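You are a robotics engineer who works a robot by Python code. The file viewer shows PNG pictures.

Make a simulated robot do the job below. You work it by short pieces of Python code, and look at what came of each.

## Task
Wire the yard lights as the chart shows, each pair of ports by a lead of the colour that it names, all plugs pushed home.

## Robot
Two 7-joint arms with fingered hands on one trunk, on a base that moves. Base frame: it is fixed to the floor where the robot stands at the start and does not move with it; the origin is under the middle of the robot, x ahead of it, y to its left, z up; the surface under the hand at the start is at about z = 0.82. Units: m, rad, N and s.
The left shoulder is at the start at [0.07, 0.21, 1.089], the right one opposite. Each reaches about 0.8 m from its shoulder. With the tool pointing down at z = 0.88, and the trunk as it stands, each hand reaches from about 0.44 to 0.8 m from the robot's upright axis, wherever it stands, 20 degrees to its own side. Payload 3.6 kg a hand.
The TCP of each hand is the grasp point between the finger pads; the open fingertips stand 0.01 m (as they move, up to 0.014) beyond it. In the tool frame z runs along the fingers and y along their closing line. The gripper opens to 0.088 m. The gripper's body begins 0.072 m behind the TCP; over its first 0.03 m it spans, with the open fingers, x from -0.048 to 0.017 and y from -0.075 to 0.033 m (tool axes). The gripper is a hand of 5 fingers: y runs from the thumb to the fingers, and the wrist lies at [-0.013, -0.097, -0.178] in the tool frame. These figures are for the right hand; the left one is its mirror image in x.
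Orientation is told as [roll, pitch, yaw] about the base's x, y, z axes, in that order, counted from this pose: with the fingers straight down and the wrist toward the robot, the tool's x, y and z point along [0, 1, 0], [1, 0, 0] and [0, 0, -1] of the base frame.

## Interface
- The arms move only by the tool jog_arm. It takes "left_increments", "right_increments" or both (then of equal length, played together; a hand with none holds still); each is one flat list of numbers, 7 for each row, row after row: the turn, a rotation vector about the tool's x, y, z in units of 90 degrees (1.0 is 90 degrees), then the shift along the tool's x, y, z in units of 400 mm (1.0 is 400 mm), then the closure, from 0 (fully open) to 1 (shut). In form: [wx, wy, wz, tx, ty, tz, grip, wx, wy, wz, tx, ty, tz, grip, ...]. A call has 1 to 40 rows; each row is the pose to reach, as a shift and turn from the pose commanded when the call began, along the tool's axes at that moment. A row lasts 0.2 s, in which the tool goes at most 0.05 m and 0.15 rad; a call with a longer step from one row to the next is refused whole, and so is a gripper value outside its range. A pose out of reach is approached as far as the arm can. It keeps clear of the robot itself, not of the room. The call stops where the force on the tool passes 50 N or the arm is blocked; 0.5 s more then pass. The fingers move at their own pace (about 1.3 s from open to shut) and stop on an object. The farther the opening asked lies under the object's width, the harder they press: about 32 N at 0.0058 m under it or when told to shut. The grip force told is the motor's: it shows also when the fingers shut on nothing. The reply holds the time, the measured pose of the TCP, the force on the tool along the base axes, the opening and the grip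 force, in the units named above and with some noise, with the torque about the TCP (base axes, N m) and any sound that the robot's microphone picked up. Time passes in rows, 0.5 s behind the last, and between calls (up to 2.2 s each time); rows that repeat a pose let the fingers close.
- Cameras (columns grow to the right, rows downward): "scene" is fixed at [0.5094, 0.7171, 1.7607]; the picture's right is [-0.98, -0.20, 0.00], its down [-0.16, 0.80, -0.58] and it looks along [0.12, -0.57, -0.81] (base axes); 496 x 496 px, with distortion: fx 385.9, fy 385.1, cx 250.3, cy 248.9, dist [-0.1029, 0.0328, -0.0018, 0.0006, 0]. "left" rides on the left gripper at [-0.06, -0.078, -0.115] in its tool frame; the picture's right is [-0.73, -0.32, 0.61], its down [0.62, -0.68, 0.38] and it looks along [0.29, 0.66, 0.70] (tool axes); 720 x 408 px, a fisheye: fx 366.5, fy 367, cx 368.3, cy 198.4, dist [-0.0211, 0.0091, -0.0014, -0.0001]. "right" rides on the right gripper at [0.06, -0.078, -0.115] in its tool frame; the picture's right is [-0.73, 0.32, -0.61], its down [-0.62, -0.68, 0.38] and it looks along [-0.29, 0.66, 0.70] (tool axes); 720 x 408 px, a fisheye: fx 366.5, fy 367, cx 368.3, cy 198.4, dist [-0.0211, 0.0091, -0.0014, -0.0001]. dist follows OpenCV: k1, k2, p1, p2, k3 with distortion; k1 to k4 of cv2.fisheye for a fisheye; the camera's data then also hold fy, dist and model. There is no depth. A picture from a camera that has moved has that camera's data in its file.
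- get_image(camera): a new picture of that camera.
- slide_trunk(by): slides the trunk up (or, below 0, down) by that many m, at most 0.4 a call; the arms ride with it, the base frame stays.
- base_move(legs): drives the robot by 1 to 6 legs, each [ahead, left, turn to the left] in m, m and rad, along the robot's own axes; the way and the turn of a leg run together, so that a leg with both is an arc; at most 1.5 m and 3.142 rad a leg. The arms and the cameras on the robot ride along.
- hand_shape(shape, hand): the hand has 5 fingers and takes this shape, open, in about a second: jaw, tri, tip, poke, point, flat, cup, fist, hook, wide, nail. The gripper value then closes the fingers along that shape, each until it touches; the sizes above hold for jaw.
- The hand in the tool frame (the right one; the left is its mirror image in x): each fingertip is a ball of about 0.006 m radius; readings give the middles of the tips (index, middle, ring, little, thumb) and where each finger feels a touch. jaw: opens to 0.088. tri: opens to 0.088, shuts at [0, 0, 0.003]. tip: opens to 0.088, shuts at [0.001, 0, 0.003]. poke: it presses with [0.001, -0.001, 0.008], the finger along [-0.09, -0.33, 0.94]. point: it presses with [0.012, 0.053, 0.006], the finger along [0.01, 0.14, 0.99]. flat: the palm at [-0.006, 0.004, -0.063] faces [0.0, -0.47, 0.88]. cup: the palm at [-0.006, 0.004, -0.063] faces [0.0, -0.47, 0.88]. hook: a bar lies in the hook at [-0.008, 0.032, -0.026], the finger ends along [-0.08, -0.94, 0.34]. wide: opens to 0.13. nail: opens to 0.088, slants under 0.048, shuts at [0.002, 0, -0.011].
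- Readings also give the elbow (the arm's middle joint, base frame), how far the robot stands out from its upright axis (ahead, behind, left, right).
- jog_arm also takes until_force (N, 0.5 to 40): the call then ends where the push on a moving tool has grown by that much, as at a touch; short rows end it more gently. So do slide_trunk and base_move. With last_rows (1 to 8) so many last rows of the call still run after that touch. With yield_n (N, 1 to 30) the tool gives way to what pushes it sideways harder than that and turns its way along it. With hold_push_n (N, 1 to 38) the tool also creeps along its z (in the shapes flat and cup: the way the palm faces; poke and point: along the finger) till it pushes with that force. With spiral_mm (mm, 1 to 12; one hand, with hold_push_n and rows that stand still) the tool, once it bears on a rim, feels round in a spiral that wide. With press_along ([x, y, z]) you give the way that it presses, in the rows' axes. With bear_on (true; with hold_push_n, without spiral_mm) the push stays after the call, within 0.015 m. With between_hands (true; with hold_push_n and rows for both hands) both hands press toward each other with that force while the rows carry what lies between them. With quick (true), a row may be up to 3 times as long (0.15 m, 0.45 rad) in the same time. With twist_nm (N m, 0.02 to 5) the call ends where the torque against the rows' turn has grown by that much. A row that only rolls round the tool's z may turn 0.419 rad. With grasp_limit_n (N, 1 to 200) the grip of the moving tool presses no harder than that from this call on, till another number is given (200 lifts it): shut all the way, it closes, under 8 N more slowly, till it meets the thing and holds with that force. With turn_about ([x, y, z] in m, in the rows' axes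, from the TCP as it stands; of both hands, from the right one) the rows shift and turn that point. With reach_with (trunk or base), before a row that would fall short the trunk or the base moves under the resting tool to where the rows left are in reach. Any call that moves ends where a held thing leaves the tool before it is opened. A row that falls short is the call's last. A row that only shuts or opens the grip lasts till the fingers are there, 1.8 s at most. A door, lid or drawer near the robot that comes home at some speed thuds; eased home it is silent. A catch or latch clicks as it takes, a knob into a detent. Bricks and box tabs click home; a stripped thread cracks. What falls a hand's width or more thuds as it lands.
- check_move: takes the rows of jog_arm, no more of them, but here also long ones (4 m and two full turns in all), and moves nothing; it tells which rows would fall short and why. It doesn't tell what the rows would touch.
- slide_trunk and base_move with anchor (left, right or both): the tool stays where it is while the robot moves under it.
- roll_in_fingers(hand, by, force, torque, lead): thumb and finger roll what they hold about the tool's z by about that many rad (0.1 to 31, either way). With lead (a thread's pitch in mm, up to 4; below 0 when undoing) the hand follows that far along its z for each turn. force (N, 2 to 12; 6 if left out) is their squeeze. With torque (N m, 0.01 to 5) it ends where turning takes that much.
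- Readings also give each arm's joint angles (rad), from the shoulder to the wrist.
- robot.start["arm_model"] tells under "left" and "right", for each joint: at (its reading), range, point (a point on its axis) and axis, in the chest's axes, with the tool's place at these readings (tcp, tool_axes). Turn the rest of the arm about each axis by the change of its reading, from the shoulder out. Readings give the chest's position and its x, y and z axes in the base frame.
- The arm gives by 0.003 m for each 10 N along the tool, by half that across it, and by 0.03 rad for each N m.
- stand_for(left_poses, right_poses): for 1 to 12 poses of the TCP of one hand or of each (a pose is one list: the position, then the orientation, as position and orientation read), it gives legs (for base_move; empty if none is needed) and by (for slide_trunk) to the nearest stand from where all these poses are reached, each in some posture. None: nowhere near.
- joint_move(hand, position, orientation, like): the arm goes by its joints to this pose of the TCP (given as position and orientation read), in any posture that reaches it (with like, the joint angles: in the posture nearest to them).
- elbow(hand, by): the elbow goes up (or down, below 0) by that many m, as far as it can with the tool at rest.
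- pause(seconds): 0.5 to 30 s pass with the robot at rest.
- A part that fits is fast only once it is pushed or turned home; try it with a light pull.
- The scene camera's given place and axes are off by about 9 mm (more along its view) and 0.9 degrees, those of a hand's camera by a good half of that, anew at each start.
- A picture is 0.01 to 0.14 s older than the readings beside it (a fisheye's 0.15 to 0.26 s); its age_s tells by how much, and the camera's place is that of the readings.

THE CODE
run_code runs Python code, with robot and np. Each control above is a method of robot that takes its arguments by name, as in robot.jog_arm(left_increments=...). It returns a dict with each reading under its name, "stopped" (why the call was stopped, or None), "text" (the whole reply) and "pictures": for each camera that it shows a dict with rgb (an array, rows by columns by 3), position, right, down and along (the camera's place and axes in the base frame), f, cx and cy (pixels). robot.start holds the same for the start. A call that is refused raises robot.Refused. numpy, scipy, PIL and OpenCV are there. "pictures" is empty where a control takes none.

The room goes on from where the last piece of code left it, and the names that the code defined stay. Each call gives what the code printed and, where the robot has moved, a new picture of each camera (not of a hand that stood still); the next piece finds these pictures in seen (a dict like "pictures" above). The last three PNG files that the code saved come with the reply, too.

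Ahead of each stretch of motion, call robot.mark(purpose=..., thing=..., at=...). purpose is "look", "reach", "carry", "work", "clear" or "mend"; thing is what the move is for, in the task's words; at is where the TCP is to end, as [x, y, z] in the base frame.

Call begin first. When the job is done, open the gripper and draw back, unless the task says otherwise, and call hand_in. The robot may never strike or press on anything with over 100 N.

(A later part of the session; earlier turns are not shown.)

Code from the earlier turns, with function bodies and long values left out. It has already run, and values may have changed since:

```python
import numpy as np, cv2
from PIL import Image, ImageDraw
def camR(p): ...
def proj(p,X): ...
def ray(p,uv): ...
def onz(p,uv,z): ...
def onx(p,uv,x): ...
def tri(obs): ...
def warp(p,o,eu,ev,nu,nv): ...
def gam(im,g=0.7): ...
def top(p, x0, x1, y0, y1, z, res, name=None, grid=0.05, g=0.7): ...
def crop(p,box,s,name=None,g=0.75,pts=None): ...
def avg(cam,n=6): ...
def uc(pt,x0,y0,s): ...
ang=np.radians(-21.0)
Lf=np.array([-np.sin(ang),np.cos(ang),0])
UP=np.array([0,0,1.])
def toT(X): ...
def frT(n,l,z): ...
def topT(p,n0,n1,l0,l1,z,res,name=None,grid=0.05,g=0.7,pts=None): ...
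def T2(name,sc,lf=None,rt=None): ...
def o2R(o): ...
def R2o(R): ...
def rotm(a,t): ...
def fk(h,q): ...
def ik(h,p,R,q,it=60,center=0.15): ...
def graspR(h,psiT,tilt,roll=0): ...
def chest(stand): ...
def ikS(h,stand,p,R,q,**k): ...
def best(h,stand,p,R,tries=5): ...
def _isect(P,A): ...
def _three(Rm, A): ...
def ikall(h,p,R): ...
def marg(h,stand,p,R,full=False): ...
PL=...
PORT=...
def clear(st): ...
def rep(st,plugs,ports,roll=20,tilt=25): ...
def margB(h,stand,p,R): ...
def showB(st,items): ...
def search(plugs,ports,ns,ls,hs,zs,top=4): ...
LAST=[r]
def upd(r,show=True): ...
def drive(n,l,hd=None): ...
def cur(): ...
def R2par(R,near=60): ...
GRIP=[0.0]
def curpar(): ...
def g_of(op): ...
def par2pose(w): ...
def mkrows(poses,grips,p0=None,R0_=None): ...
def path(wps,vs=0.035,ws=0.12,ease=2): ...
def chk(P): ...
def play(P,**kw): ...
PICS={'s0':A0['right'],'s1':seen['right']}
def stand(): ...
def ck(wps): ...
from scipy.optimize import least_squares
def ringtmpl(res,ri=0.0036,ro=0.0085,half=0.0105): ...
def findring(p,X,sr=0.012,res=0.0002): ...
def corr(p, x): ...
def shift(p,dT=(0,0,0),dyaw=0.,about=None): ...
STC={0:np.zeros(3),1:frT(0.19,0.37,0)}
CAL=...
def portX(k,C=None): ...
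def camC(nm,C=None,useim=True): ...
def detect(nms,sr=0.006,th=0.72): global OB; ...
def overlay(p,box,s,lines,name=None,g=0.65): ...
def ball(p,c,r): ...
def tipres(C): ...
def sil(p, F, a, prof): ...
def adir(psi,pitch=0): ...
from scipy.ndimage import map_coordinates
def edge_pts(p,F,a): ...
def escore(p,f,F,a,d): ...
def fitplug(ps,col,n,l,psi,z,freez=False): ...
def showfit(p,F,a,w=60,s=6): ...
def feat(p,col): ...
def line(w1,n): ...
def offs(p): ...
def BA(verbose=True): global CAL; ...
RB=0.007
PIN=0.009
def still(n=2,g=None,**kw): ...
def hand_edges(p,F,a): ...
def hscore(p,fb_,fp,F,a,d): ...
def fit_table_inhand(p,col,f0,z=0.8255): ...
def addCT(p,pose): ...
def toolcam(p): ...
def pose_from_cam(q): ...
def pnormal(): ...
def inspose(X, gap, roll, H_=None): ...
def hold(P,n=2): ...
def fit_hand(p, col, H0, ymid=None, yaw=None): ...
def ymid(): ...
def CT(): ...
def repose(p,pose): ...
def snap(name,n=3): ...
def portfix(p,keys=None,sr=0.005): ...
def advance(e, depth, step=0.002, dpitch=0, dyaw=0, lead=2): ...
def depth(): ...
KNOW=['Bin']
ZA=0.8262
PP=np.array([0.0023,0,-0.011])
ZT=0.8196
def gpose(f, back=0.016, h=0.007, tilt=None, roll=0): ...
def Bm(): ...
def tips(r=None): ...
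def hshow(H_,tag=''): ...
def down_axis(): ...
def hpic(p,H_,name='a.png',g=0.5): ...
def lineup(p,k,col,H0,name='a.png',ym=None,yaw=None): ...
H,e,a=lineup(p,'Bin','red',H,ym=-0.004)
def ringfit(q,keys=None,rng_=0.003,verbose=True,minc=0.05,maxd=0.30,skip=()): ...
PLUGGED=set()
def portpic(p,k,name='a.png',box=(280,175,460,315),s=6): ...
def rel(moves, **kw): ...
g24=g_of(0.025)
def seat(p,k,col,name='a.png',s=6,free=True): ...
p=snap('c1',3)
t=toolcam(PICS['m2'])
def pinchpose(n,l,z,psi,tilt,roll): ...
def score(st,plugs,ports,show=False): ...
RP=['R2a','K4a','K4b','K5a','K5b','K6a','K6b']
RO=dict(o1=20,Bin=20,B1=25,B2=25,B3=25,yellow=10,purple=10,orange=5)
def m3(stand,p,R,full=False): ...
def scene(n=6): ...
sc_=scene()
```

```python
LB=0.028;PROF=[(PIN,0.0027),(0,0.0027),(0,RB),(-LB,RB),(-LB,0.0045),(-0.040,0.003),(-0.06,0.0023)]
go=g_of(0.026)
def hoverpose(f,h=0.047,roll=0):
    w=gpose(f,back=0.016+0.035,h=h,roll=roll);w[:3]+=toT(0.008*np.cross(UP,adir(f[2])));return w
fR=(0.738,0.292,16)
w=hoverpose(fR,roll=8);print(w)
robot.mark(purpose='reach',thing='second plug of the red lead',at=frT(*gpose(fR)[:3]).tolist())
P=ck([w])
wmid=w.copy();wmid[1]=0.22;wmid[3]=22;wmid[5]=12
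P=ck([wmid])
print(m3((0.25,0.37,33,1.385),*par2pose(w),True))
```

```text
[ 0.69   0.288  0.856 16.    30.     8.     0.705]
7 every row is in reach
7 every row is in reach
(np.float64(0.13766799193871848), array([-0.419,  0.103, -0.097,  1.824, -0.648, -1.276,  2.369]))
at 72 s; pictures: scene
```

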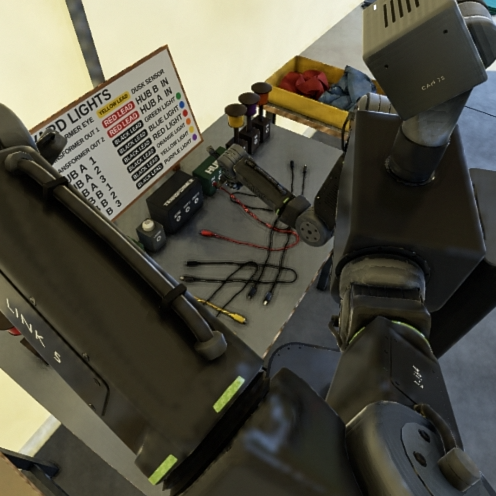

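```python
w1=curpar();w1[:3]+=[-0.02,0.04,0.005]
P=ck([w1,w]);r=play(P)
upd(robot.slide_trunk(by=0.055,anchor='right'))
def drive(n,l,hd=None,**kw):
    x,y,h=LAST[0]['robot x, y, heading'];d=frT(n,l,0)[:2]-np.array([x,y])
    leg=[float(d[0]*np.cos(h)+d[1]*np.sin(h)),float(-d[0]*np.sin(h)+d[1]*np.cos(h)),0.0 if hd is None else float(ang+np.radians(hd)-h)]
    r=upd(robot.base_move(legs=[leg],**kw));print(np.round(leg,3),r['robot x, y, heading'],np.round(stand(),3));return r
r=drive(0.245,0.365,33,anchor='right')
r=upd(robot.pause(seconds=0.5))
p=snap('h2',4);q,ks,x=ringfit(corr(p,CAL['mount']['R']),rng_=0.006)
crop(p,(0,0,720,408),2,'a.png',g=0.65)
```

```text
8 right hand would fall short: row 3, 4 (row 3: the arm would meet the robot's body; short by 0.026 m and 0.017 rad; another posture of the arm reaches the last pose; with reach_with the robot looks for a place from which the rows are in reach)
t 72.7 stop None T [0.7461, 0.1792, 0.889] F(n,l,z) [-0.1 -0.4 -0.3] M [0.02 0.02 0.02] open 0.0259 gf 0.1 q [ 0.14 -0.21  0.51  1.78 -0.55 -1.41  1.7 ]
   ["right hand out of reach, approached as far as the arm can: row 3 (row 3: the arm would meet the robot's body; short by 0.021 m and 0.017 rad)", "right joints allow a turn about the tool's z of: [0.0, -6.283]"]
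t 74.2 stop None T [0.7476, 0.1792, 0.8891] F(n,l,z) [0.3 0.2 0. ] M [-0.02  0.02 -0.01] open 0.0259 gf 0.1 q [ 0.12 -0.19  0.52  1.61 -0.55 -1.25  1.78]
t 75.9 stop None T [0.7454, 0.1783, 0.889] F(n,l,z) [ 0.2 -0.9 -0.1] M [ 0.02 -0.02 -0.02] open 0.0259 gf 0.1 q [-0.02 -0.22  0.62  1.77 -0.48 -1.26  1.76]
   ['cut short: leg 1']
[ 0.048 -0.027  0.207] [0.3406, 0.2674, 0.113] [ 0.223  0.373 27.474  1.386]
t 76.4 stop None T [0.7459, 0.1785, 0.8889] F(n,l,z) [0.9 0.4 0.3] M [0.01 0.04 0.01] open 0.0259 gf 0.1 q [-0.02 -0.22  0.62  1.77 -0.49 -1.26  1.76]
  ringfit shift (n,l,z) mm [0.3 1.  0.4] {'o1': 0.98, 'o2': 0.98, 'B1': 0.97, 'B2': 0.98}
at 76 s; pictures: scene, right, left, a.png
```

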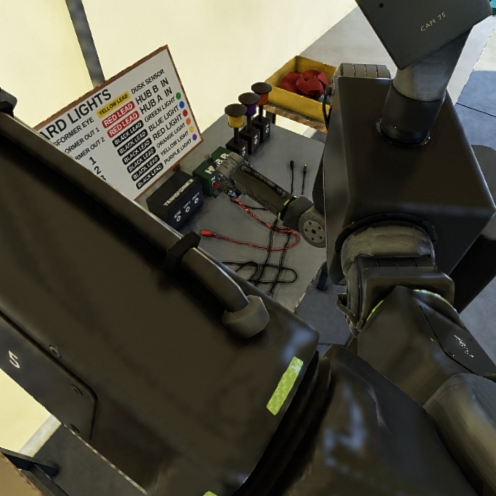

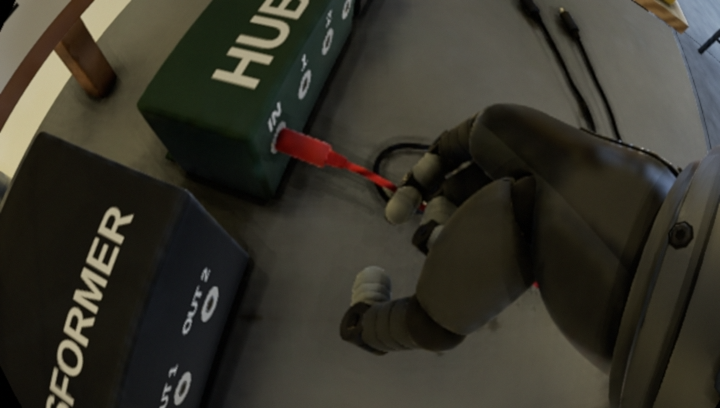

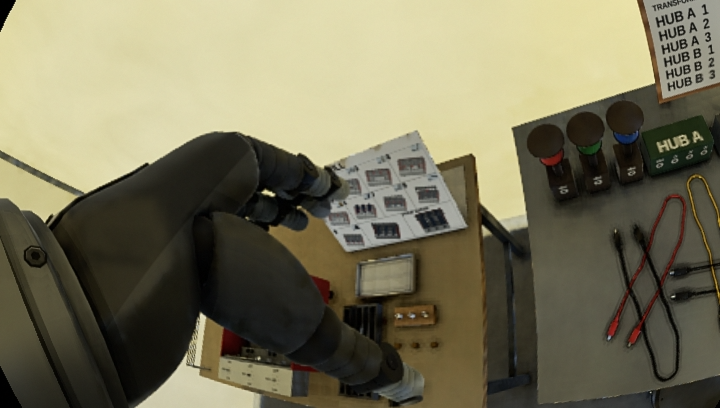

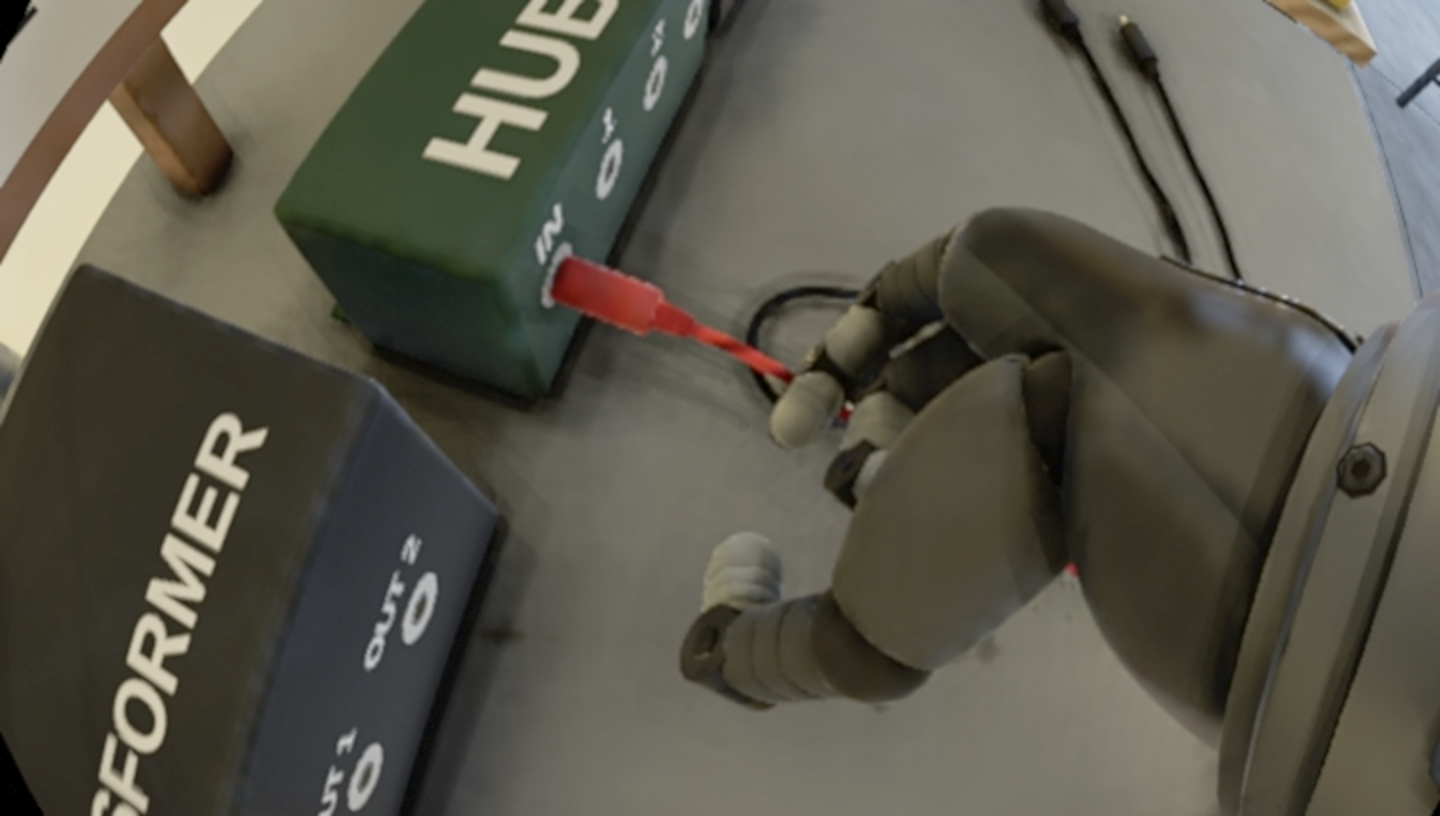

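```python
def ck(wps,**kw):
    P=path(wps,**kw);t=chk(P)['text'].split('\n')[0];ok=t.startswith('every row')
    if not ok: print(len(P),t[:400])
    return P if ok else None
def go_(wps,still_=2,vs=0.035,ws=0.12,**kw):
    P=ck(wps,vs=vs,ws=ws)
    if P is None: raise RuntimeError('path not in reach')
    r=play(hold(P,still_) if still_ else P,**kw)
    if r['stopped'] or 'out of reach' in r['text']: raise RuntimeError('stopped')
    return r
score(tuple(np.round(stand(),3).tolist()),RP,RO,True)
print(curpar())
w=hoverpose(fR,roll=8);H0={'F':PP+Bm().T@np.array([0.016,-0.0055,-0.002]),'a':Bm().T@np.array([0.993,-0.095,0.066])}
for ro in (10,20,28):
    wi=inspose(portX('o1'),0.012,ro,H0);wj=inspose(portX('o1'),-0.012,ro,H0)
    wl=gpose(fR,h=0.03)
    print(ro,ck([w,gpose(fR),wl,wi,wj]) is not None)
```

```text
(0.223, 0.373, 27.474, 1.386) clear 0.199 {'R2a': 0.15, 'K4a': 0.53, 'K4b': 0.53, 'K5a': 0.5, 'K5b': 0.48, 'K6a': 0.52, 'K6b': 0.4, 'o1': 0.19, 'Bin': 0.25, 'B1': 0.32, 'B2': 0.4, 'B3': 0.48, 'yellow': 0.52, 'purple': 0.47, 'orange': -1.0}
[ 0.746  0.178  0.889 -5.826 25.038 19.824  0.705]
10 True
20 True
28 True
at 76 s; pictures: scene
```

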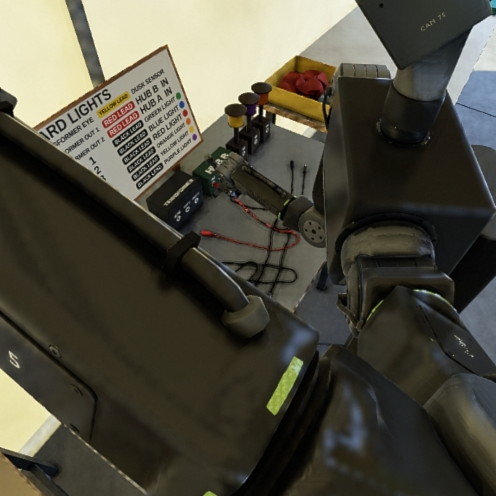

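```python
def measure(f0,col,name='a.png',z=None,extra=None):
    z=ZA if z is None else z
    p=snap('last',4);q=corr(p,CAL['mount']['R'])
    # coarse search, then refine
    ft=feat(q,col);best=max(((escore(q,ft,frT(f0[0]+dn,f0[1]+dl,z),adir(f0[2]+dp),0.003),dn,dl,dp) for dn in np.arange(-0.012,0.0121,0.003) for dl in np.arange(-0.012,0.0121,0.003) for dp in (-12,-6,0,6,12)))
    f,s=fitplug([q],col,f0[0]+best[1],f0[1]+best[2],f0[2]+best[3],z)
    print('plug',f.round(4).tolist(),'score %.2f'%s)
    F=frT(f[0],f[1],z);a=adir(f[2]);u,v=proj(q,F-0.015*a)[0]
    overlay(q,(u-110,v-75,u+110,v+75),4.5,[(sil(q,F,a,PROF),(0,255,255))],name,0.55)
    return f
r=go_([w]);f=measure(fR,'red')
```

```text
t 78.4 stop None T [0.688, 0.2865, 0.8554] F(n,l,z) [ 0.6  0.8 -0.1] M [-0.05 -0.02 -0.01] open 0.0259 gf 0.1 q [-0.3  -0.04 -0.    1.74 -0.71 -1.17  2.16]
   ["right joints allow a turn about the tool's z of: [0.524, -3.84]"]
plug [0.7381, 0.2942, 16.5353, 0.8262] score 0.64
at 78 s; pictures: scene, right, a.png
```

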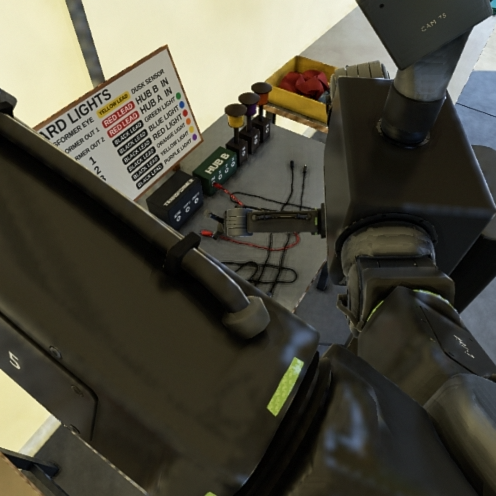

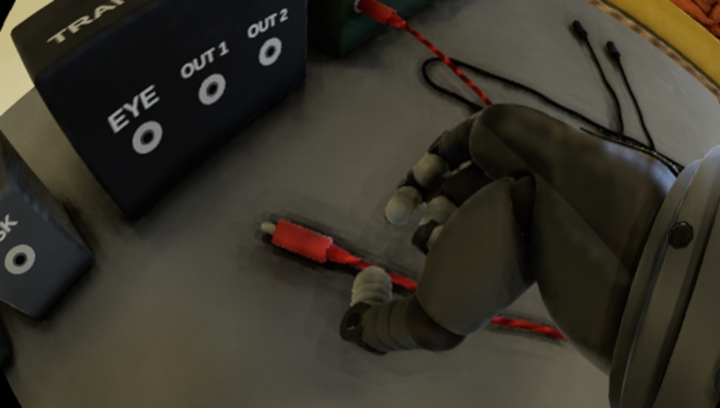

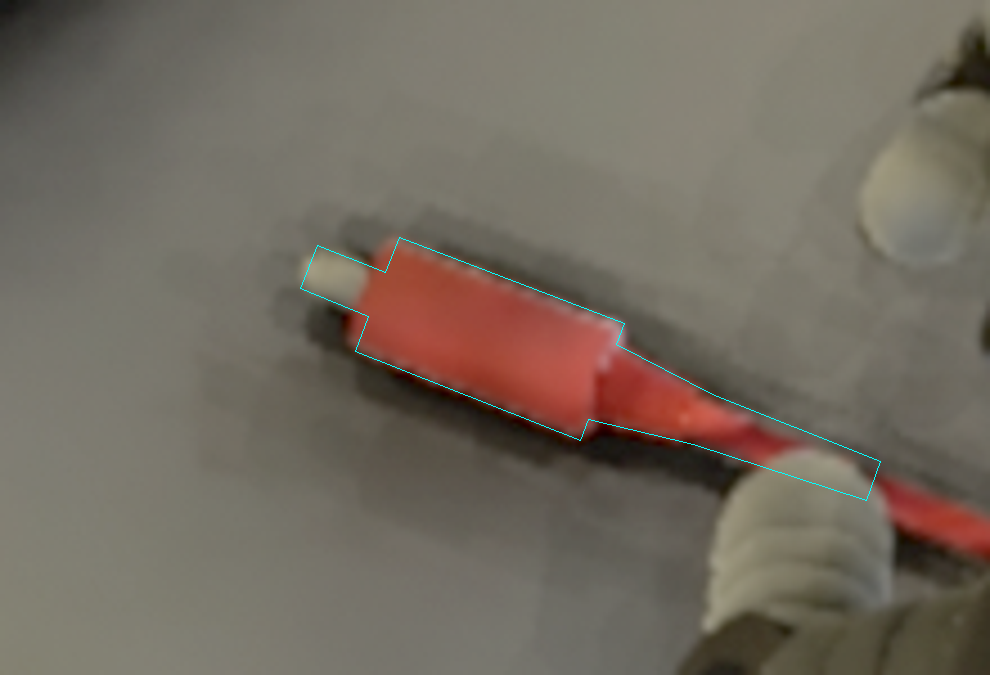

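```python
LIM=13
def pick(f,col,tilt=None,name='a.png',back=0.016,dz=0.0):
    global H
    wg=gpose(f,h=0.0105+dz,tilt=tilt,back=back);wg[:3]-=toT(0.002*np.cross(UP,adir(f[2])))
    w1=wg.copy();w1[2]+=0.016;w1[:3]-=toT(0.003*adir(f[2]))
    go_([w1,wg],still_=0,vs=0.022)
    r=upd(robot.jog_arm(right_increments=[0,0,0,0,0,0,go]*3+[0,0,0,0,0,0,1.0]*2,hold_push_n=3,press_along=down_axis(),grasp_limit_n=LIM));GRIP[0]=1.0
    tips();print('  pinch height %.1f'%((cur()[0][2]+(cur()[1]@PP)[2]-ZT)*1000))
    p=snap('last',4)
    q,F,a,sc=fit_table_inhand(p,col,f,ZA+dz);tp,tR=pose_from_cam(q);H={'F':tR.T@(F-tp),'a':tR.T@a,'s':sc};hshow(H,'on table')
    hpic(p,H,name);return H
H=pick(f,'red')
```

```text
t 79.8 stop None T [0.7307, 0.291, 0.821] F(n,l,z) [ 0.4 -0.3 -0.2] M [ 0.02 -0.    0.02] open 0.0259 gf 0.1 q [-0.12  0.02 -0.08  1.42 -0.84 -1.15  2.32]
   ["right joints allow a turn about the tool's z of: [0.873, -3.84]"]
t 83.2 stop None T [0.7289, 0.2903, 0.8182] F(n,l,z) [-0.8  0.6  3.8] M [0.03 0.   0.03] open 0.0061 gf 13.4 q [-0.12  0.02 -0.08  1.4  -0.84 -1.14  2.33]
   ["right joints allow a turn about the tool's z of: [0.873, -3.84]"]
  (fwd,y,up) mm from pinch: idx [2.5 6.9 0.1] thumb [ -0.6 -13.3   1.2] touch [[4.5, 2.6, -1.4], None, None, None, [3.1, -8.7, -2.5]]
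  pinch height 9.3
on table front (fwd,y,up) [14.5 -3.6 -2.6] at tips [ 0.  -2.1 -2.7] pitch 0.2 yaw -6.0 score 0.73
at 83 s; pictures: scene, right, a.png
```

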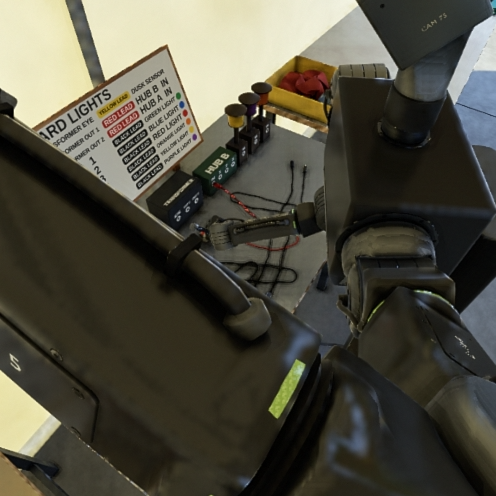

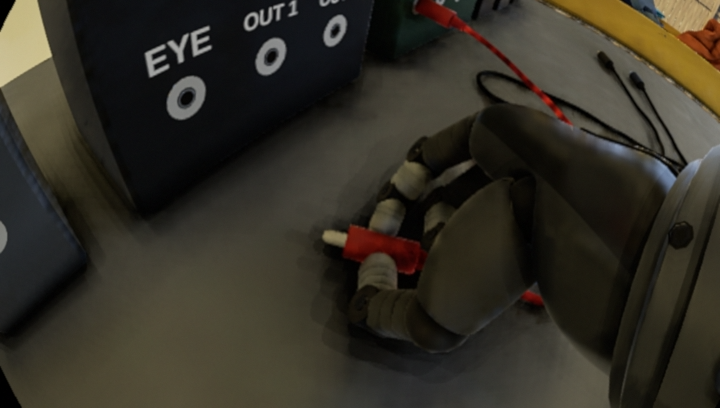

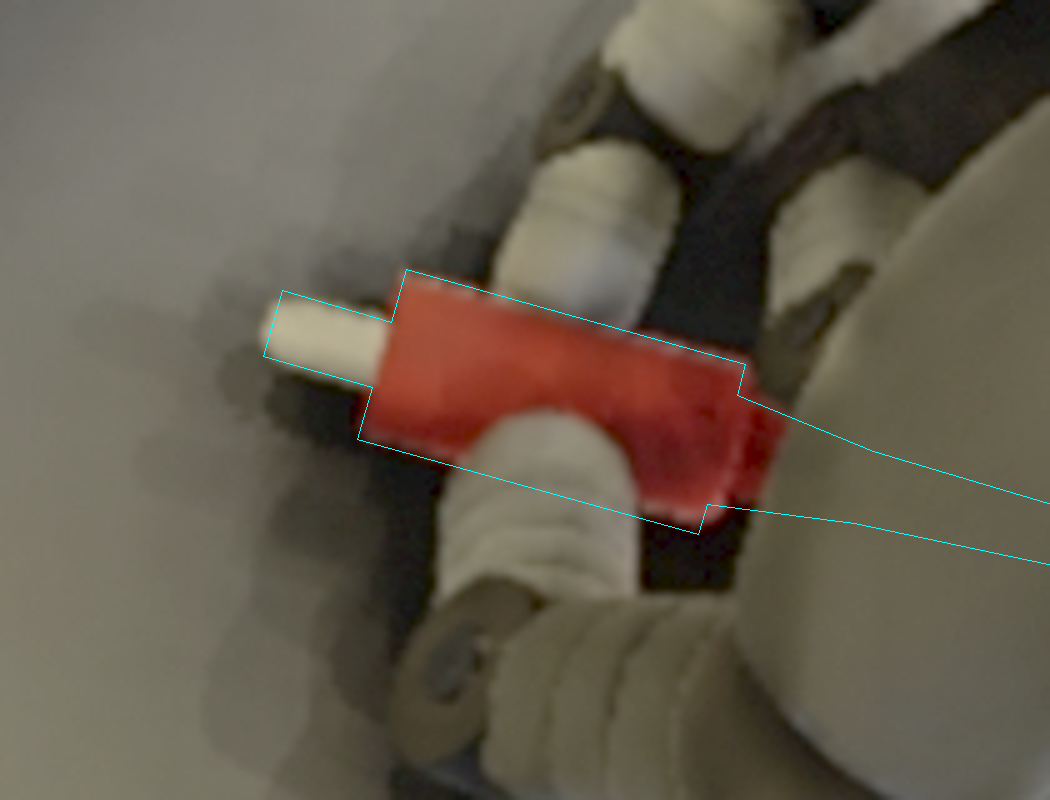

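```python
q,ks,x=ringfit(corr(PICS['last'],CAL['mount']['R']))
def predictH(H):
    # after lifting: the fingers settle to one side and a little lower
    B=Bm();F=B@(H['F']-PP);a=B@H['a'];fw=F[0]
    a=np.array([1,-0.095,0.03]);a/=np.linalg.norm(a);F=np.array([0,-0.0037,-0.002])+a*fw
    return {'F':PP+B.T@F,'a':B.T@a}
def carry(k,col,roll,via=(),gap=0.012,what=None):
    global H
    H=predictH(H);w=inspose(portX(k),gap,roll)
    robot.mark(purpose='carry',thing=what or ('%s lead plug to %s'%(col,NAME[k])),at=frT(*inspose(portX(k),-0.005,roll)[:3]).tolist())
    w1=curpar();w1[2]+=0.022
    w2=w.copy();w2[0]-=0.018
    go_([w1]+[np.r_[v,1.0] for v in via]+[w2,w],vs=0.028,ws=0.10);tips()
    return look(k,col)
def look(k,col,name='a.png',yaw=-0.095,ym=None,skip=()):
    global H,ERR
    p=snap('last',4);ym=(0.5*ymid()+0.5*-0.0038) if ym is None else ym
    H=fit_hand(p,col,H,ymid=ym,yaw=yaw);hshow(H)
    q,ks,x=ringfit(corr(p,CAL['mount']['R']),skip=skip)
    tp,tR=pose_from_cam(q);tip=tp+tR@(H['F']+PIN*H['a']);a=toT(tR@H['a']);X=portX(k);e=toT(X-tip);nn=pnormal()
    ERR=(e,np.degrees(a[1]-nn@Lf),np.degrees(a[2]))
    print('  port - tip (n,l,z) mm',(e*1000).round(1),'axis yaw %.1f pitch %.1f'%ERR[1:])
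    t=np.linspace(0,2*np.pi,40)[:,None]
    overlay(q,(255,165,465,325),5,[(sil(q,tp+tR@H['F'],tR@H['a'],PROF),(0,255,255)),(X+0.0096*(np.cos(t)*Lf+np.sin(t)*UP),(255,0,255)),(np.array([X,X-0.012*nn]),(255,0,255))],name,0.5)
    return ERR
NAME={'red':'RED LIGHT','green':'GREEN LIGHT','blue':'BLUE LIGHT','Ain':'HUB A IN','A1':'HUB A 1','A2':'HUB A 2','A3':'HUB A 3','dusk':'DUSK SENSOR','eye':'TRANSFORMER EYE','o1':'TRANSFORMER OUT 1','o2':'TRANSFORMER OUT 2','Bin':'HUB B IN','B1':'HUB B 1','B2':'HUB B 2','B3':'HUB B 3','yellow':'YELLOW LIGHT','purple':'PURPLE LIGHT','orange':'ORANGE LIGHT'}
carry('o1','red',20)
```

```text
ringfit shift (n,l,z) mm [ 0.1  0.1 -0.5] {'eye': 0.96, 'o1': 0.97, 'o2': 0.98}
t 85.5 stop None T [0.7795, 0.2659, 0.8551] F(n,l,z) [ 0.1 -0.4 -0.8] M [ 0.    0.   -0.01] open 0.0057 gf 13.2 q [ 0.03  0.03  0.15  1.48 -0.45 -1.34  2.31]
   ["right joints allow a turn about the tool's z of: [0.349, -4.189]"]
  (fwd,y,up) mm from pinch: idx [1.4 7.4 0.2] thumb [ -0.4 -13.5   1.6] touch [[2.4, 3.9, -1.5], None, None, None, [1.9, -8.7, -0.4]]
 front (fwd,y,up) [13.  -4.5  2. ] at tips [ 0.  -3.2 -2.2] pitch 18.0 yaw -5.2 score 0.67
  ringfit shift (n,l,z) mm [-0.2  1.5 -0.8] {'eye': 0.97, 'o1': 0.97, 'o2': 0.96}
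  port - tip (n,l,z) mm [12.8  2.7 -3.7] axis yaw -5.8 pitch 15.0
at 86 s; pictures: scene, right, a.png
```

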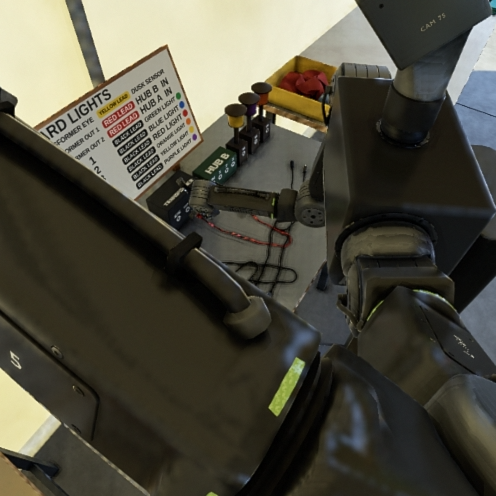

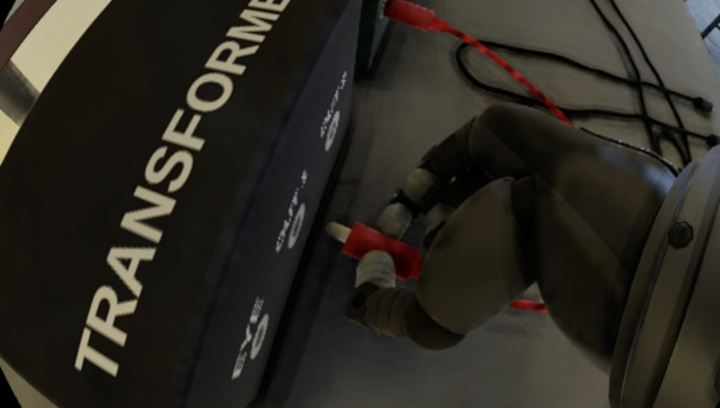

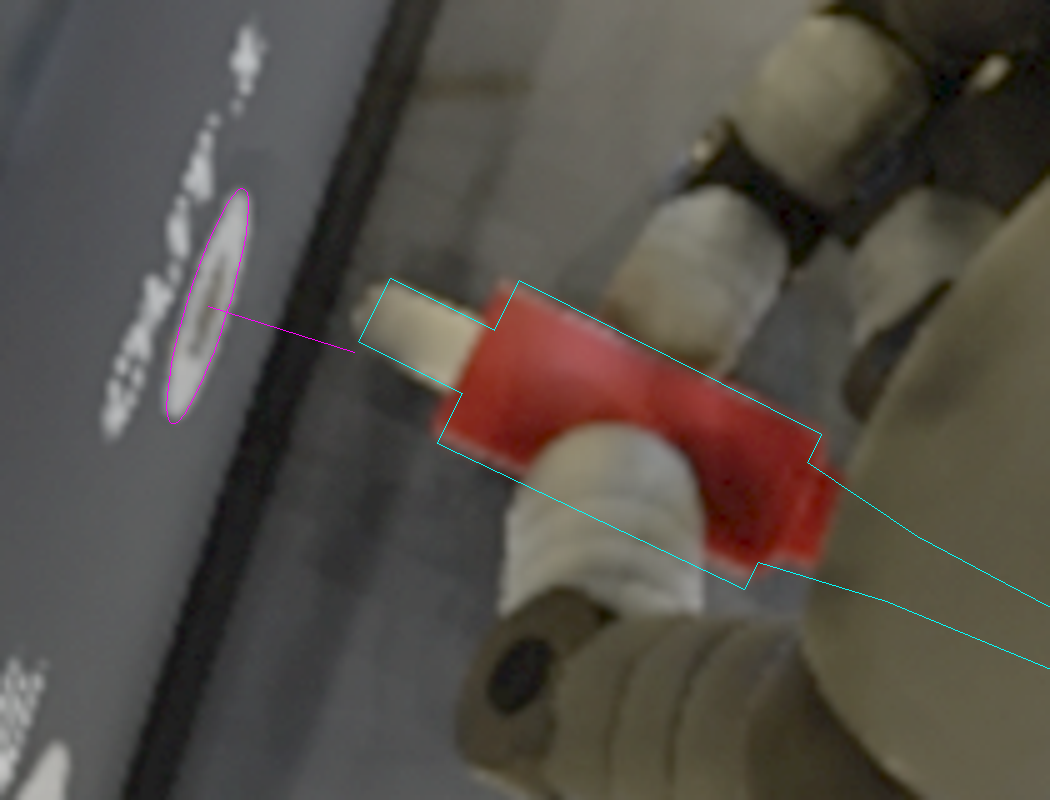

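```python
def rims(t,H_):
    a=H_['a'];b=np.cross(a,[0,1.,0]);b/=np.linalg.norm(b);c=np.cross(a,b);th=np.linspace(0,2*np.pi,60)[:,None];C=np.cos(th)*b+np.sin(th)*c
    return [(H_['F']+RB*C,(0,255,255)),(H_['F']-LB*a+RB*C,(0,255,255)),(H_['F']+0.0027*C,(0,255,0))]
PICS['p5']=snap('p5',12);t=toolcam(PICS['p5']);ims=[crop(t,(318,208,432,292),7,None,0.55)]
for yw in (-0.095,-0.02,0.06):
    Hh=fit_hand(PICS['p5'],'red',H,ymid=-0.003,yaw=yw);hshow(Hh);ims.append(overlay(t,(318,208,432,292),7,rims(t,Hh),None,0.55))
Image.fromarray(np.vstack([np.hstack(ims[:2]),np.hstack(ims[2:])])).save('a.png')
```

```text
front (fwd,y,up) [13.  -4.5  2. ] at tips [ 0.  -3.2 -2.3] pitch 18.2 yaw -5.4 score 0.69
 front (fwd,y,up) [13.9 -3.3  0.4] at tips [ 0.  -3.  -2.6] pitch 12.1 yaw -1.1 score 0.71
 front (fwd,y,up) [14.3 -2.  -1.4] at tips [ 0.  -2.9 -2.9] pitch 6.0 yaw 3.4 score 0.71
at 86 s; pictures: a.png
```

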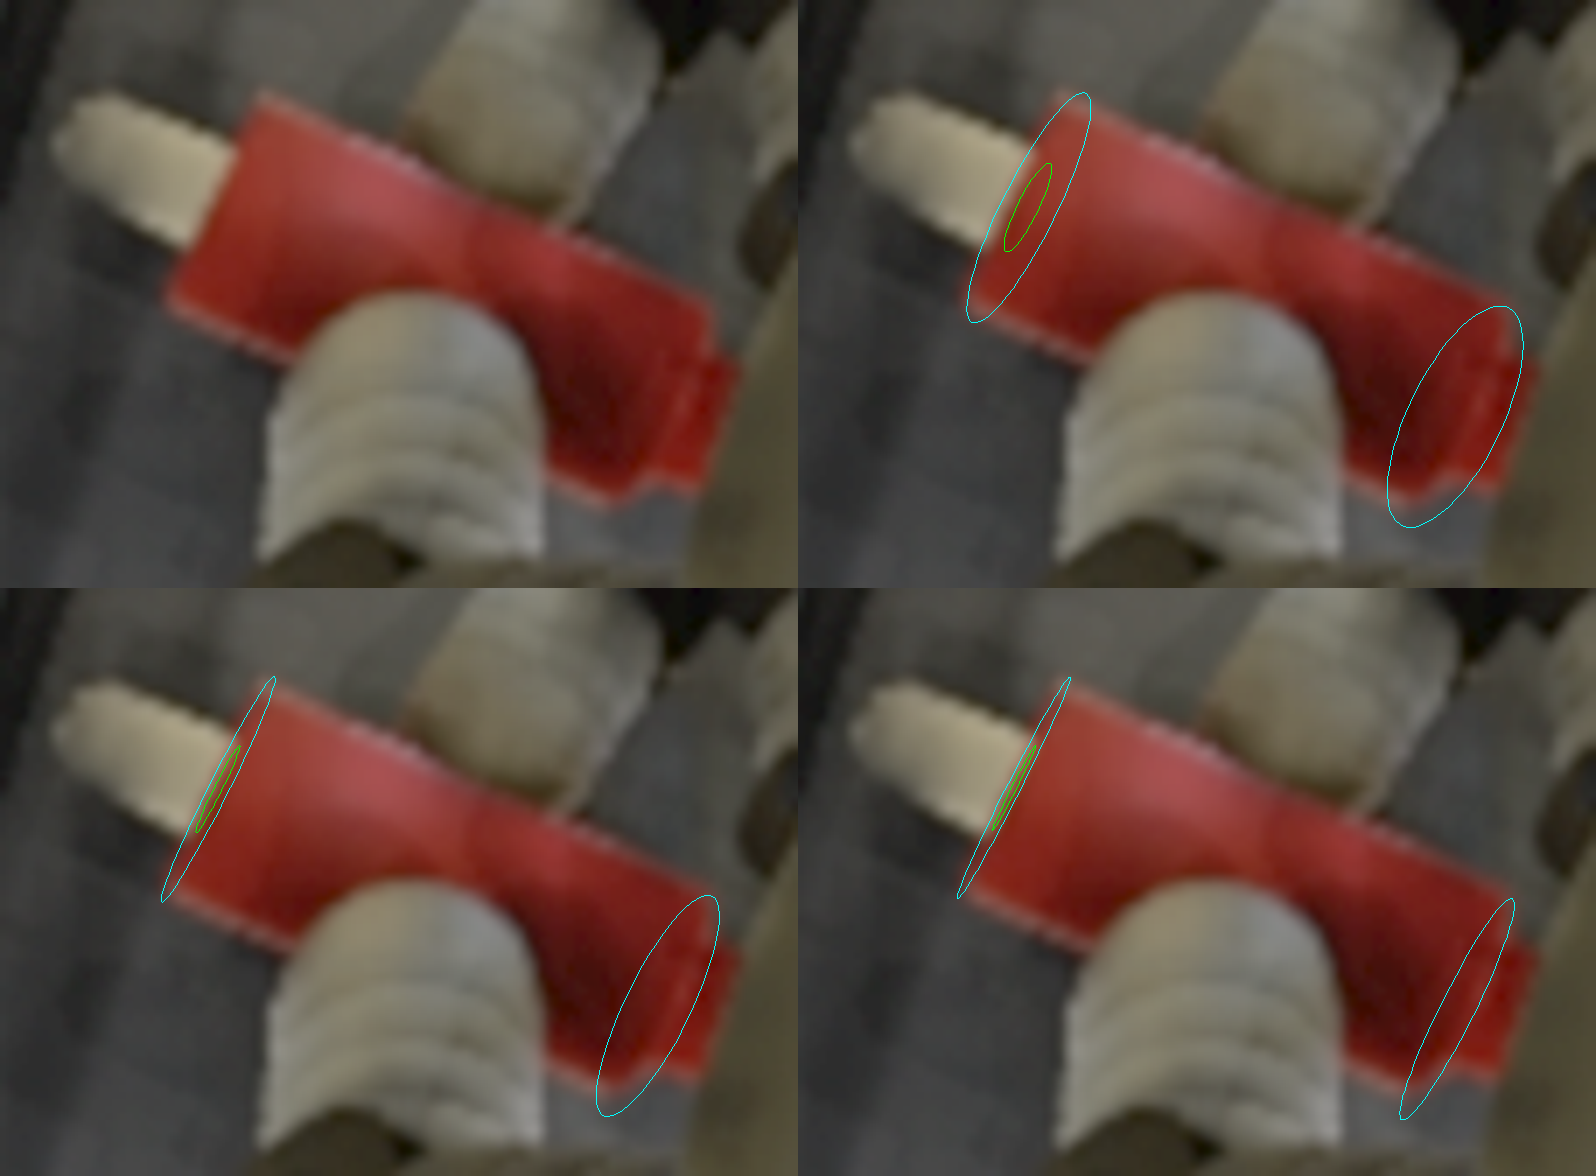

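```python
open('hfit.py','w').write('''
def edges3(t,F,a,rb=RB,rp=0.0027):
    C=np.array(t['position']);v=C-F;v/=np.linalg.norm(v);b=np.cross(a,v);b/=np.linalg.norm(b)
    if proj(t,F+0.005*b)[0,1]>proj(t,F)[0,1]: b=-b
    c=np.cross(a,b);c=c if c@v>0 else -c      # toward the camera
    d=(C-F)@c;P=[];Nn=[];K=[]
    def side(r,s,sg): return F+a*s+sg*b*r*np.sqrt(1-(r/d)**2)+c*r*r/d
    for s in np.linspace(-0.026,-0.002,17): P.append(side(rb,s,1));Nn.append(b);K.append(0)
    for s in list(np.linspace(-0.007,-0.0015,6))+list(np.linspace(-0.0265,-0.0235,4)): P.append(side(rb,s,-1));Nn.append(-b);K.append(1)
    al=a@v
    for u in (-0.85,-0.75,-0.65,-0.55,0.55,0.65,0.75,0.85):
        P.append(F+rb*(b*u+c*np.sqrt(1-u*u)*(-1 if al>0 else 1)));Nn.append(a);K.append(2)
    for u in (-0.25,-0.12,0,0.12,0.25):
        P.append(F+b*u*rb+c*(np.sqrt(rp**2-(u*rb)**2) if al>0 else rb*np.sqrt(1-u*u)));Nn.append(a);K.append(3)
    for s in np.linspace(0.002,0.006,5):
        for sg in (1,-1): P.append(side(rp,s,sg));Nn.append(sg*b);K.append(4)
    al2=a@(C-F+LB*a)
    for u in (-0.85,-0.75,0.75,0.85):
        P.append(F-LB*a+rb*(b*u+c*np.sqrt(1-u*u)*(1 if al2>0 else -1)));Nn.append(-a);K.append(5)
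    return np.array(P),np.array(Nn),np.array(K)
def findedges(t,col,F,a,w=2.5):
    img=t['rgb'].astype(float);P,Nn,K=edges3(t,F,a);uv=proj(t,P);nv=proj(t,P+1e-4*Nn)-uv;nv/=np.linalg.norm(nv,axis=1)[:,None]
    tv=np.c_[-nv[:,1],nv[:,0]];s=np.arange(-w-1,w+1.01,0.25);E=[];Wt=[]
    lum=img.mean(2);f=feat(t,col)*(100 if col!='black' else 50)
    for i in range(len(P)):
        g=0
        for o in (-0.5,0,0.5):
            xy=uv[i]+s[:,None]*nv[i]+o*tv[i]
            if K[i]==4: pr=map_coordinates(lum,xy.T[::-1],order=1)
            elif K[i]==3 and col=='black': pr=-map_coordinates(lum,xy.T[::-1],order=1)
            else: pr=map_coordinates(f,xy.T[::-1],order=1)
            g=g+(pr[:-4]-pr[4:])/3
        ss=s[2:-2];g=np.maximum(g,0)*np.exp(-0.5*(ss/(w*0.9))**2);j=g.argmax();m=(np.abs(ss-ss[j])<=1.5);ww=np.maximum(g*m-0.3*g[j],0)
        E.append(uv[i]+nv[i]*((ww@ss)/(ww.sum()+1e-9)));Wt.append(min(1,g[j]/(12 if col!='black' else 7)))
    return np.array(E),nv,np.array(Wt),K
def fit5(p,col,H0,ym,yaw0,syaw=0.07,pitch0=None,verbose=True):
    t=toolcam(p);B=Bm();F0=B@(H0['F']-PP);a0=B@H0['a']
    x=np.array([F0[0],F0[2]-a0[2]/a0[0]*F0[0],a0[2]/a0[0],a0[1]/a0[0],ym,0,0,0])
    def mk(x):
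        a=np.array([1,x[3],x[2]]);F=np.array([0,x[4],x[1]])+a*x[0];return PP+B.T@F,B.T@a/np.linalg.norm(a)
    best=None
    for it in range(3):
        E,nv,Wt,K=findedges(t,col,*mk(x),w=(3,2.2,1.8)[it])
        def res(x):
            P,_,_=edges3(t,*mk(x),rb=RB+x[5],rp=0.0027+x[6]);e=((proj(t,P)-E)*nv).sum(1)+np.where(K==5,x[7]*2600,0)
            pri=[(x[4]-ym)/0.0005,(x[3]-yaw0)/syaw,x[5]/0.0004,x[6]/0.0004,x[7]/0.0005]
            if pitch0 is not None: pri.append((x[2]-pitch0)/0.005)
            return np.r_[e*Wt/0.35,pri]
        so=[least_squares(res,x+d*np.array([0,0,0.8,-0.55,0,0,0,0]),x_scale=[1e-3,1e-3,.03,.03,1e-3,1e-4,1e-4,1e-4],loss='soft_l1') for d in (0,0.07,-0.07)]
        s=min(so,key=lambda s:s.cost);x=s.x
    sd=np.sqrt(np.diag(np.linalg.inv(s.jac.T@s.jac)));F,a=mk(x)
    if verbose: print('  fit5 fwd %.1f y %.1f up %.1f pitch %.1f(%.1f) yaw %.1f(%.1f) dr %.2f dl %.2f cost %.0f edges %.2f'%(x[0]*1e3,x[4]*1e3,x[1]*1e3,np.degrees(np.arctan(x[2])),np.degrees(sd[2]),np.degrees(np.arctan(x[3])),np.degrees(sd[3]),x[5]*1e3,x[7]*1e3,s.cost,Wt.mean()))
    return {'F':F,'a':a,'s':Wt.mean()}
''');exec(open('hfit.py').read())
for k,ym in (('g5',-0.0043),('g6',-0.0038),('g7',-0.004),('g8',-0.004),('p3',-0.004),('p4',-0.0038),('p5',-0.003)):
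    Hh=fit_hand(PICS[k],'red',H0,ymid=ym,yaw=-0.07);print(k,end='');fit5(PICS[k],'red',Hh,ym,-0.07,0.2)
```

```text
g5  fit5 fwd 16.8 y -4.3 up 0.6 pitch 2.4(1.8) yaw -6.8(1.2) dr -0.24 dl -0.03 cost 2 edges 0.68
g6  fit5 fwd 16.6 y -3.8 up -1.9 pitch 2.0(1.7) yaw -8.8(1.1) dr -0.22 dl 0.03 cost 2 edges 0.76
g7  fit5 fwd 16.8 y -4.0 up -1.5 pitch 2.6(0.6) yaw -9.7(0.4) dr -0.22 dl 0.01 cost 2 edges 0.74
g8  fit5 fwd 15.5 y -3.9 up -1.8 pitch 1.8(0.6) yaw -13.1(0.4) dr -0.25 dl -0.15 cost 3 edges 0.77
p3  fit5 fwd 16.2 y -3.9 up -2.4 pitch 4.9(0.5) yaw -7.3(0.4) dr -0.27 dl -0.07 cost 3 edges 0.88
p4  fit5 fwd 16.0 y -3.8 up -2.9 pitch 4.4(0.6) yaw -7.9(0.4) dr -0.25 dl -0.02 cost 3 edges 0.91
p5  fit5 fwd 14.2 y -2.9 up -2.2 pitch 8.9(0.5) yaw -0.5(0.4) dr -0.25 dl -0.13 cost 4 edges 0.97
at 86 s; pictures: none, as the robot has not moved
```

```python
HIST=[]
def look(k,col,name='a.png',ym=None,skip=(),p=None):
    global H,ERR
    p=p or snap('last',6);HIST.append((k,col,p,cur()));ym=(0.6*ymid()+0.4*-0.0035) if ym is None else ym
    ft=LAST[0]['right_fingertips'];d=Bm()@(np.array(ft[0])-ft[4]);yw=-0.65*d[0]/d[1]
    Hh=fit_hand(p,col,H,ymid=ym,yaw=yw);Hh=fit5(p,col,Hh,ym,yw,0.08)
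    B=Bm();a=B@Hh['a'];F=B@(Hh['F']-PP);G=F-a*F[0]/a[0];a2=a/a[0]+np.array([0,0.017,-0.026]);H={'F':PP+B.T@(G+a2*F[0]),'a':B.T@a2/np.linalg.norm(a2),'s':Hh['s']}
    q,ks,x=ringfit(corr(p,CAL['mount']['R']),skip=skip)
    tp,tR=pose_from_cam(q);tip=tp+tR@(H['F']+PIN*H['a']);a=toT(tR@H['a']);X=portX(k);e=toT(X-tip);nn=pnormal()
    ERR=(e,np.degrees(a[1]-nn@Lf),np.degrees(a[2]))
    print('  port - tip (n,l,z) mm',(e*1000).round(1),'axis yaw %.1f pitch %.1f'%ERR[1:],'hand',curpar()[3:6].round(1))
    t=np.linspace(0,2*np.pi,40)[:,None]
    overlay(q,(255,165,465,325),5,[(sil(q,tp+tR@H['F'],tR@H['a'],PROF),(0,255,255)),(X+0.0096*(np.cos(t)*Lf+np.sin(t)*UP),(255,0,255)),(np.array([X,X-0.012*nn]),(255,0,255))],name,0.5)
    return ERR
def align(k,col,gap=0.007,yaw_to=-1.5,pitch_to=1.0,**kw):
    e,yw,pt=ERR;n=max(2,int(np.ceil(max(abs(yw-yaw_to),abs(pt-pitch_to))/3.5)))
    p0,R0_=cur();nn=pnormal();tip=R0_@(H['F']+PIN*H['a']);poses=[]
    for u in list(np.arange(1,n+1)/n)+[1,1]:
        Rr=rotm(UP,np.radians(yaw_to-yw)*u)@rotm(-Lf,np.radians(pitch_to-pt)*u)
        poses.append((p0+tip-Rr@tip+u*(nn*(e[0]-gap)+e[1]*Lf+e[2]*UP),Rr@R0_))
    rows=mkrows(poses,[1.0]*len(poses));t=robot.check_move(right_increments=rows)['text']
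    if not t.startswith('every'): raise RuntimeError(t[:300])
    upd(robot.jog_arm(right_increments=rows));tips();return look(k,col,**kw)
look('o1','red',p=PICS['p5']);align('o1','red')
```

```text
fit5 fwd 14.3 y -2.8 up -2.4 pitch 8.8(0.5) yaw -0.5(0.4) dr -0.24 dl -0.10 cost 4 edges 0.97
  ringfit shift (n,l,z) mm [-0.2  1.5 -0.8] {'eye': 0.97, 'o1': 0.97, 'o2': 0.96}
  port - tip (n,l,z) mm [11.5  3.9  1.2] axis yaw -7.8 pitch 3.2 hand [-6.5 26.2 19.7]
t 86.5 stop None T [0.7838, 0.2696, 0.8572] F(n,l,z) [ 0.3 -0.2 -0.6] M [-0.03 -0.   -0.01] open 0.0057 gf 13.0 q [ 0.03  0.06  0.13  1.49 -0.39 -1.34  2.19]
   ["right joints allow a turn about the tool's z of: [0.349, -1.92]"]
  (fwd,y,up) mm from pinch: idx [1.4 7.4 0.2] thumb [ -0.4 -13.5   1.6] touch [[2.5, 4.2, -2.6], None, None, None, [0.9, -9.6, -1.2]]
  fit5 fwd 14.2 y -3.0 up -2.2 pitch 9.2(0.5) yaw -0.6(0.4) dr -0.26 dl -0.14 cost 2 edges 0.89
  ringfit shift (n,l,z) mm [-0.4 -0.4 -1.2] {'eye': 0.94, 'o1': 0.93, 'o2': 0.95}
  port - tip (n,l,z) mm [ 6.8 -0.3 -0.1] axis yaw -1.4 pitch 1.5 hand [-0.8 23.9 19.3]
at 87 s; pictures: scene, right, a.png
```

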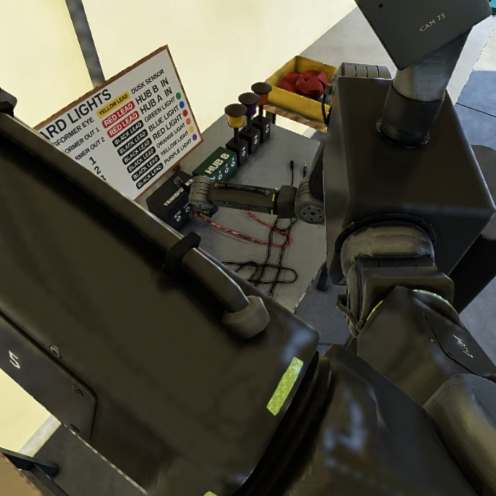

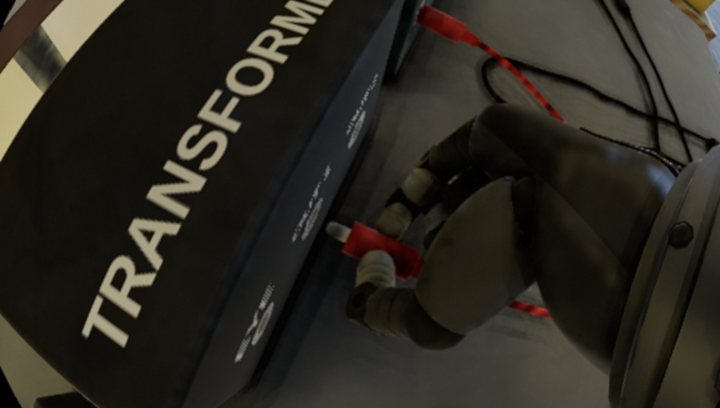

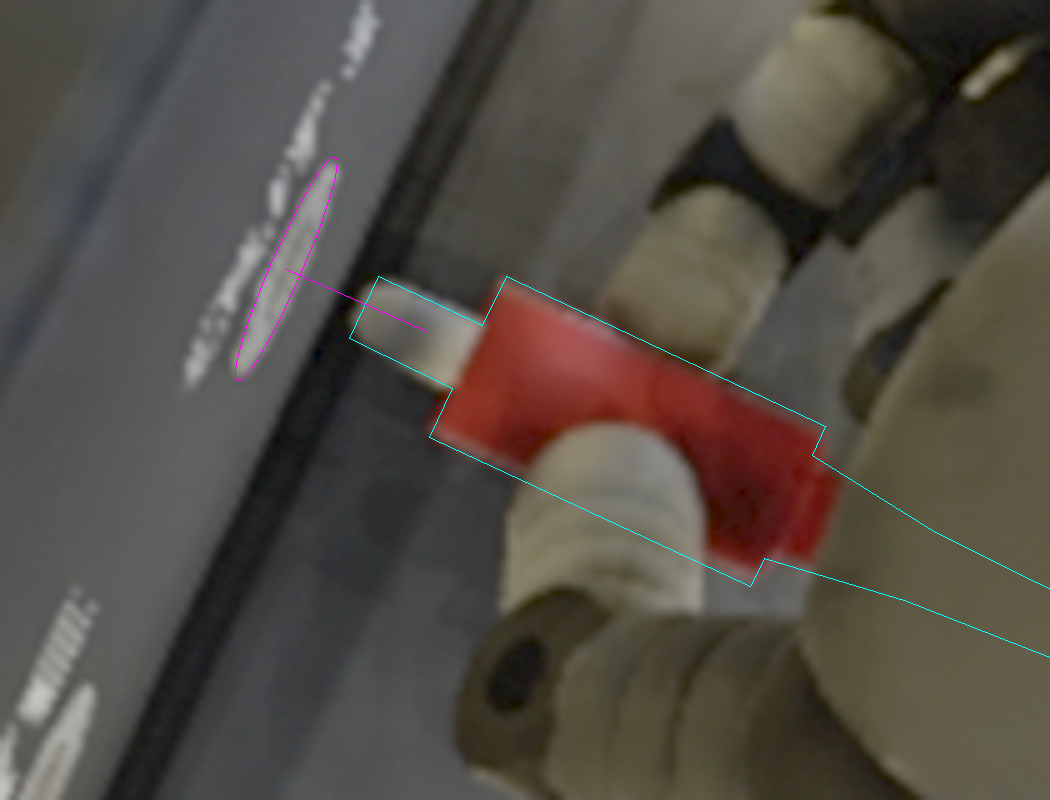

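```python
def entry(k,col,F=5,name='a.png'):
    e,yw,pt=ERR;KNOW[0]=k
    robot.mark(purpose='work',thing='%s lead plug into %s'%(col,NAME[k]),at=(cur()[0]+pnormal()*(e[0]+0.009)).tolist())
    p0=cur()[0];r=upd(robot.jog_arm(right_increments=advance(e,0.012,step=0.0025),until_force=F));tips()
    return status(k,col,e[0]-(cur()[0]-p0)@pnormal(),name)
def status(k,col,d,name='a.png'):
    p=snap('last',4);HIST.append((k,col,p,cur()));Hh=fit_hand(p,col,H,ymid=ymid());back=(H['F']-Hh['F'])@H['a']
    print('  hand says pin %.1f mm in; plug gave back %.1f mm in the hand -> %.1f mm in'%(-d*1e3,back*1e3,(-d-back)*1e3))
    q=corr(p,CAL['mount']['R']);X=portX(k);t=toolcam(p)
    overlay(q,(275,170,455,310),6,[(sil(q,X,pnormal(),PROF[1:5]),(255,0,255))],name,0.5)
    return -d-back
din=entry('o1','red')
```

```text
t 88.7 stop stopped in row 8 (right hand): the force on the tool changed by as much as was asked; the commanded pose now lies on the row's line, as far along as the tool got T [0.7937, 0.2675, 0.8562] F(n,l,z) [-0.7 -1.3 -0.4] M [0.02 0.01 0.  ] open 0.005 gf 13.2 q [ 0.06  0.07  0.14  1.45 -0.39 -1.33  2.18]
   ["right joints allow a turn about the tool's z of: [0.349, -6.283]", "stopped in row 8 (right hand): the force on the tool changed by as much as was asked; the commanded pose now lies on the row's line, as far along as the tool got"]
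  (fwd,y,up) mm from pinch: idx [ 1.8  7.2 -0.3] thumb [ -0.7 -12.4   0.9] touch [[4.2, 4.5, -2.7], None, None, None, [0.6, -8.6, -1.8]]
  hand says pin 3.1 mm in; plug gave back 1.8 mm in the hand -> 1.3 mm in
at 89 s; pictures: scene, right, a.png
```

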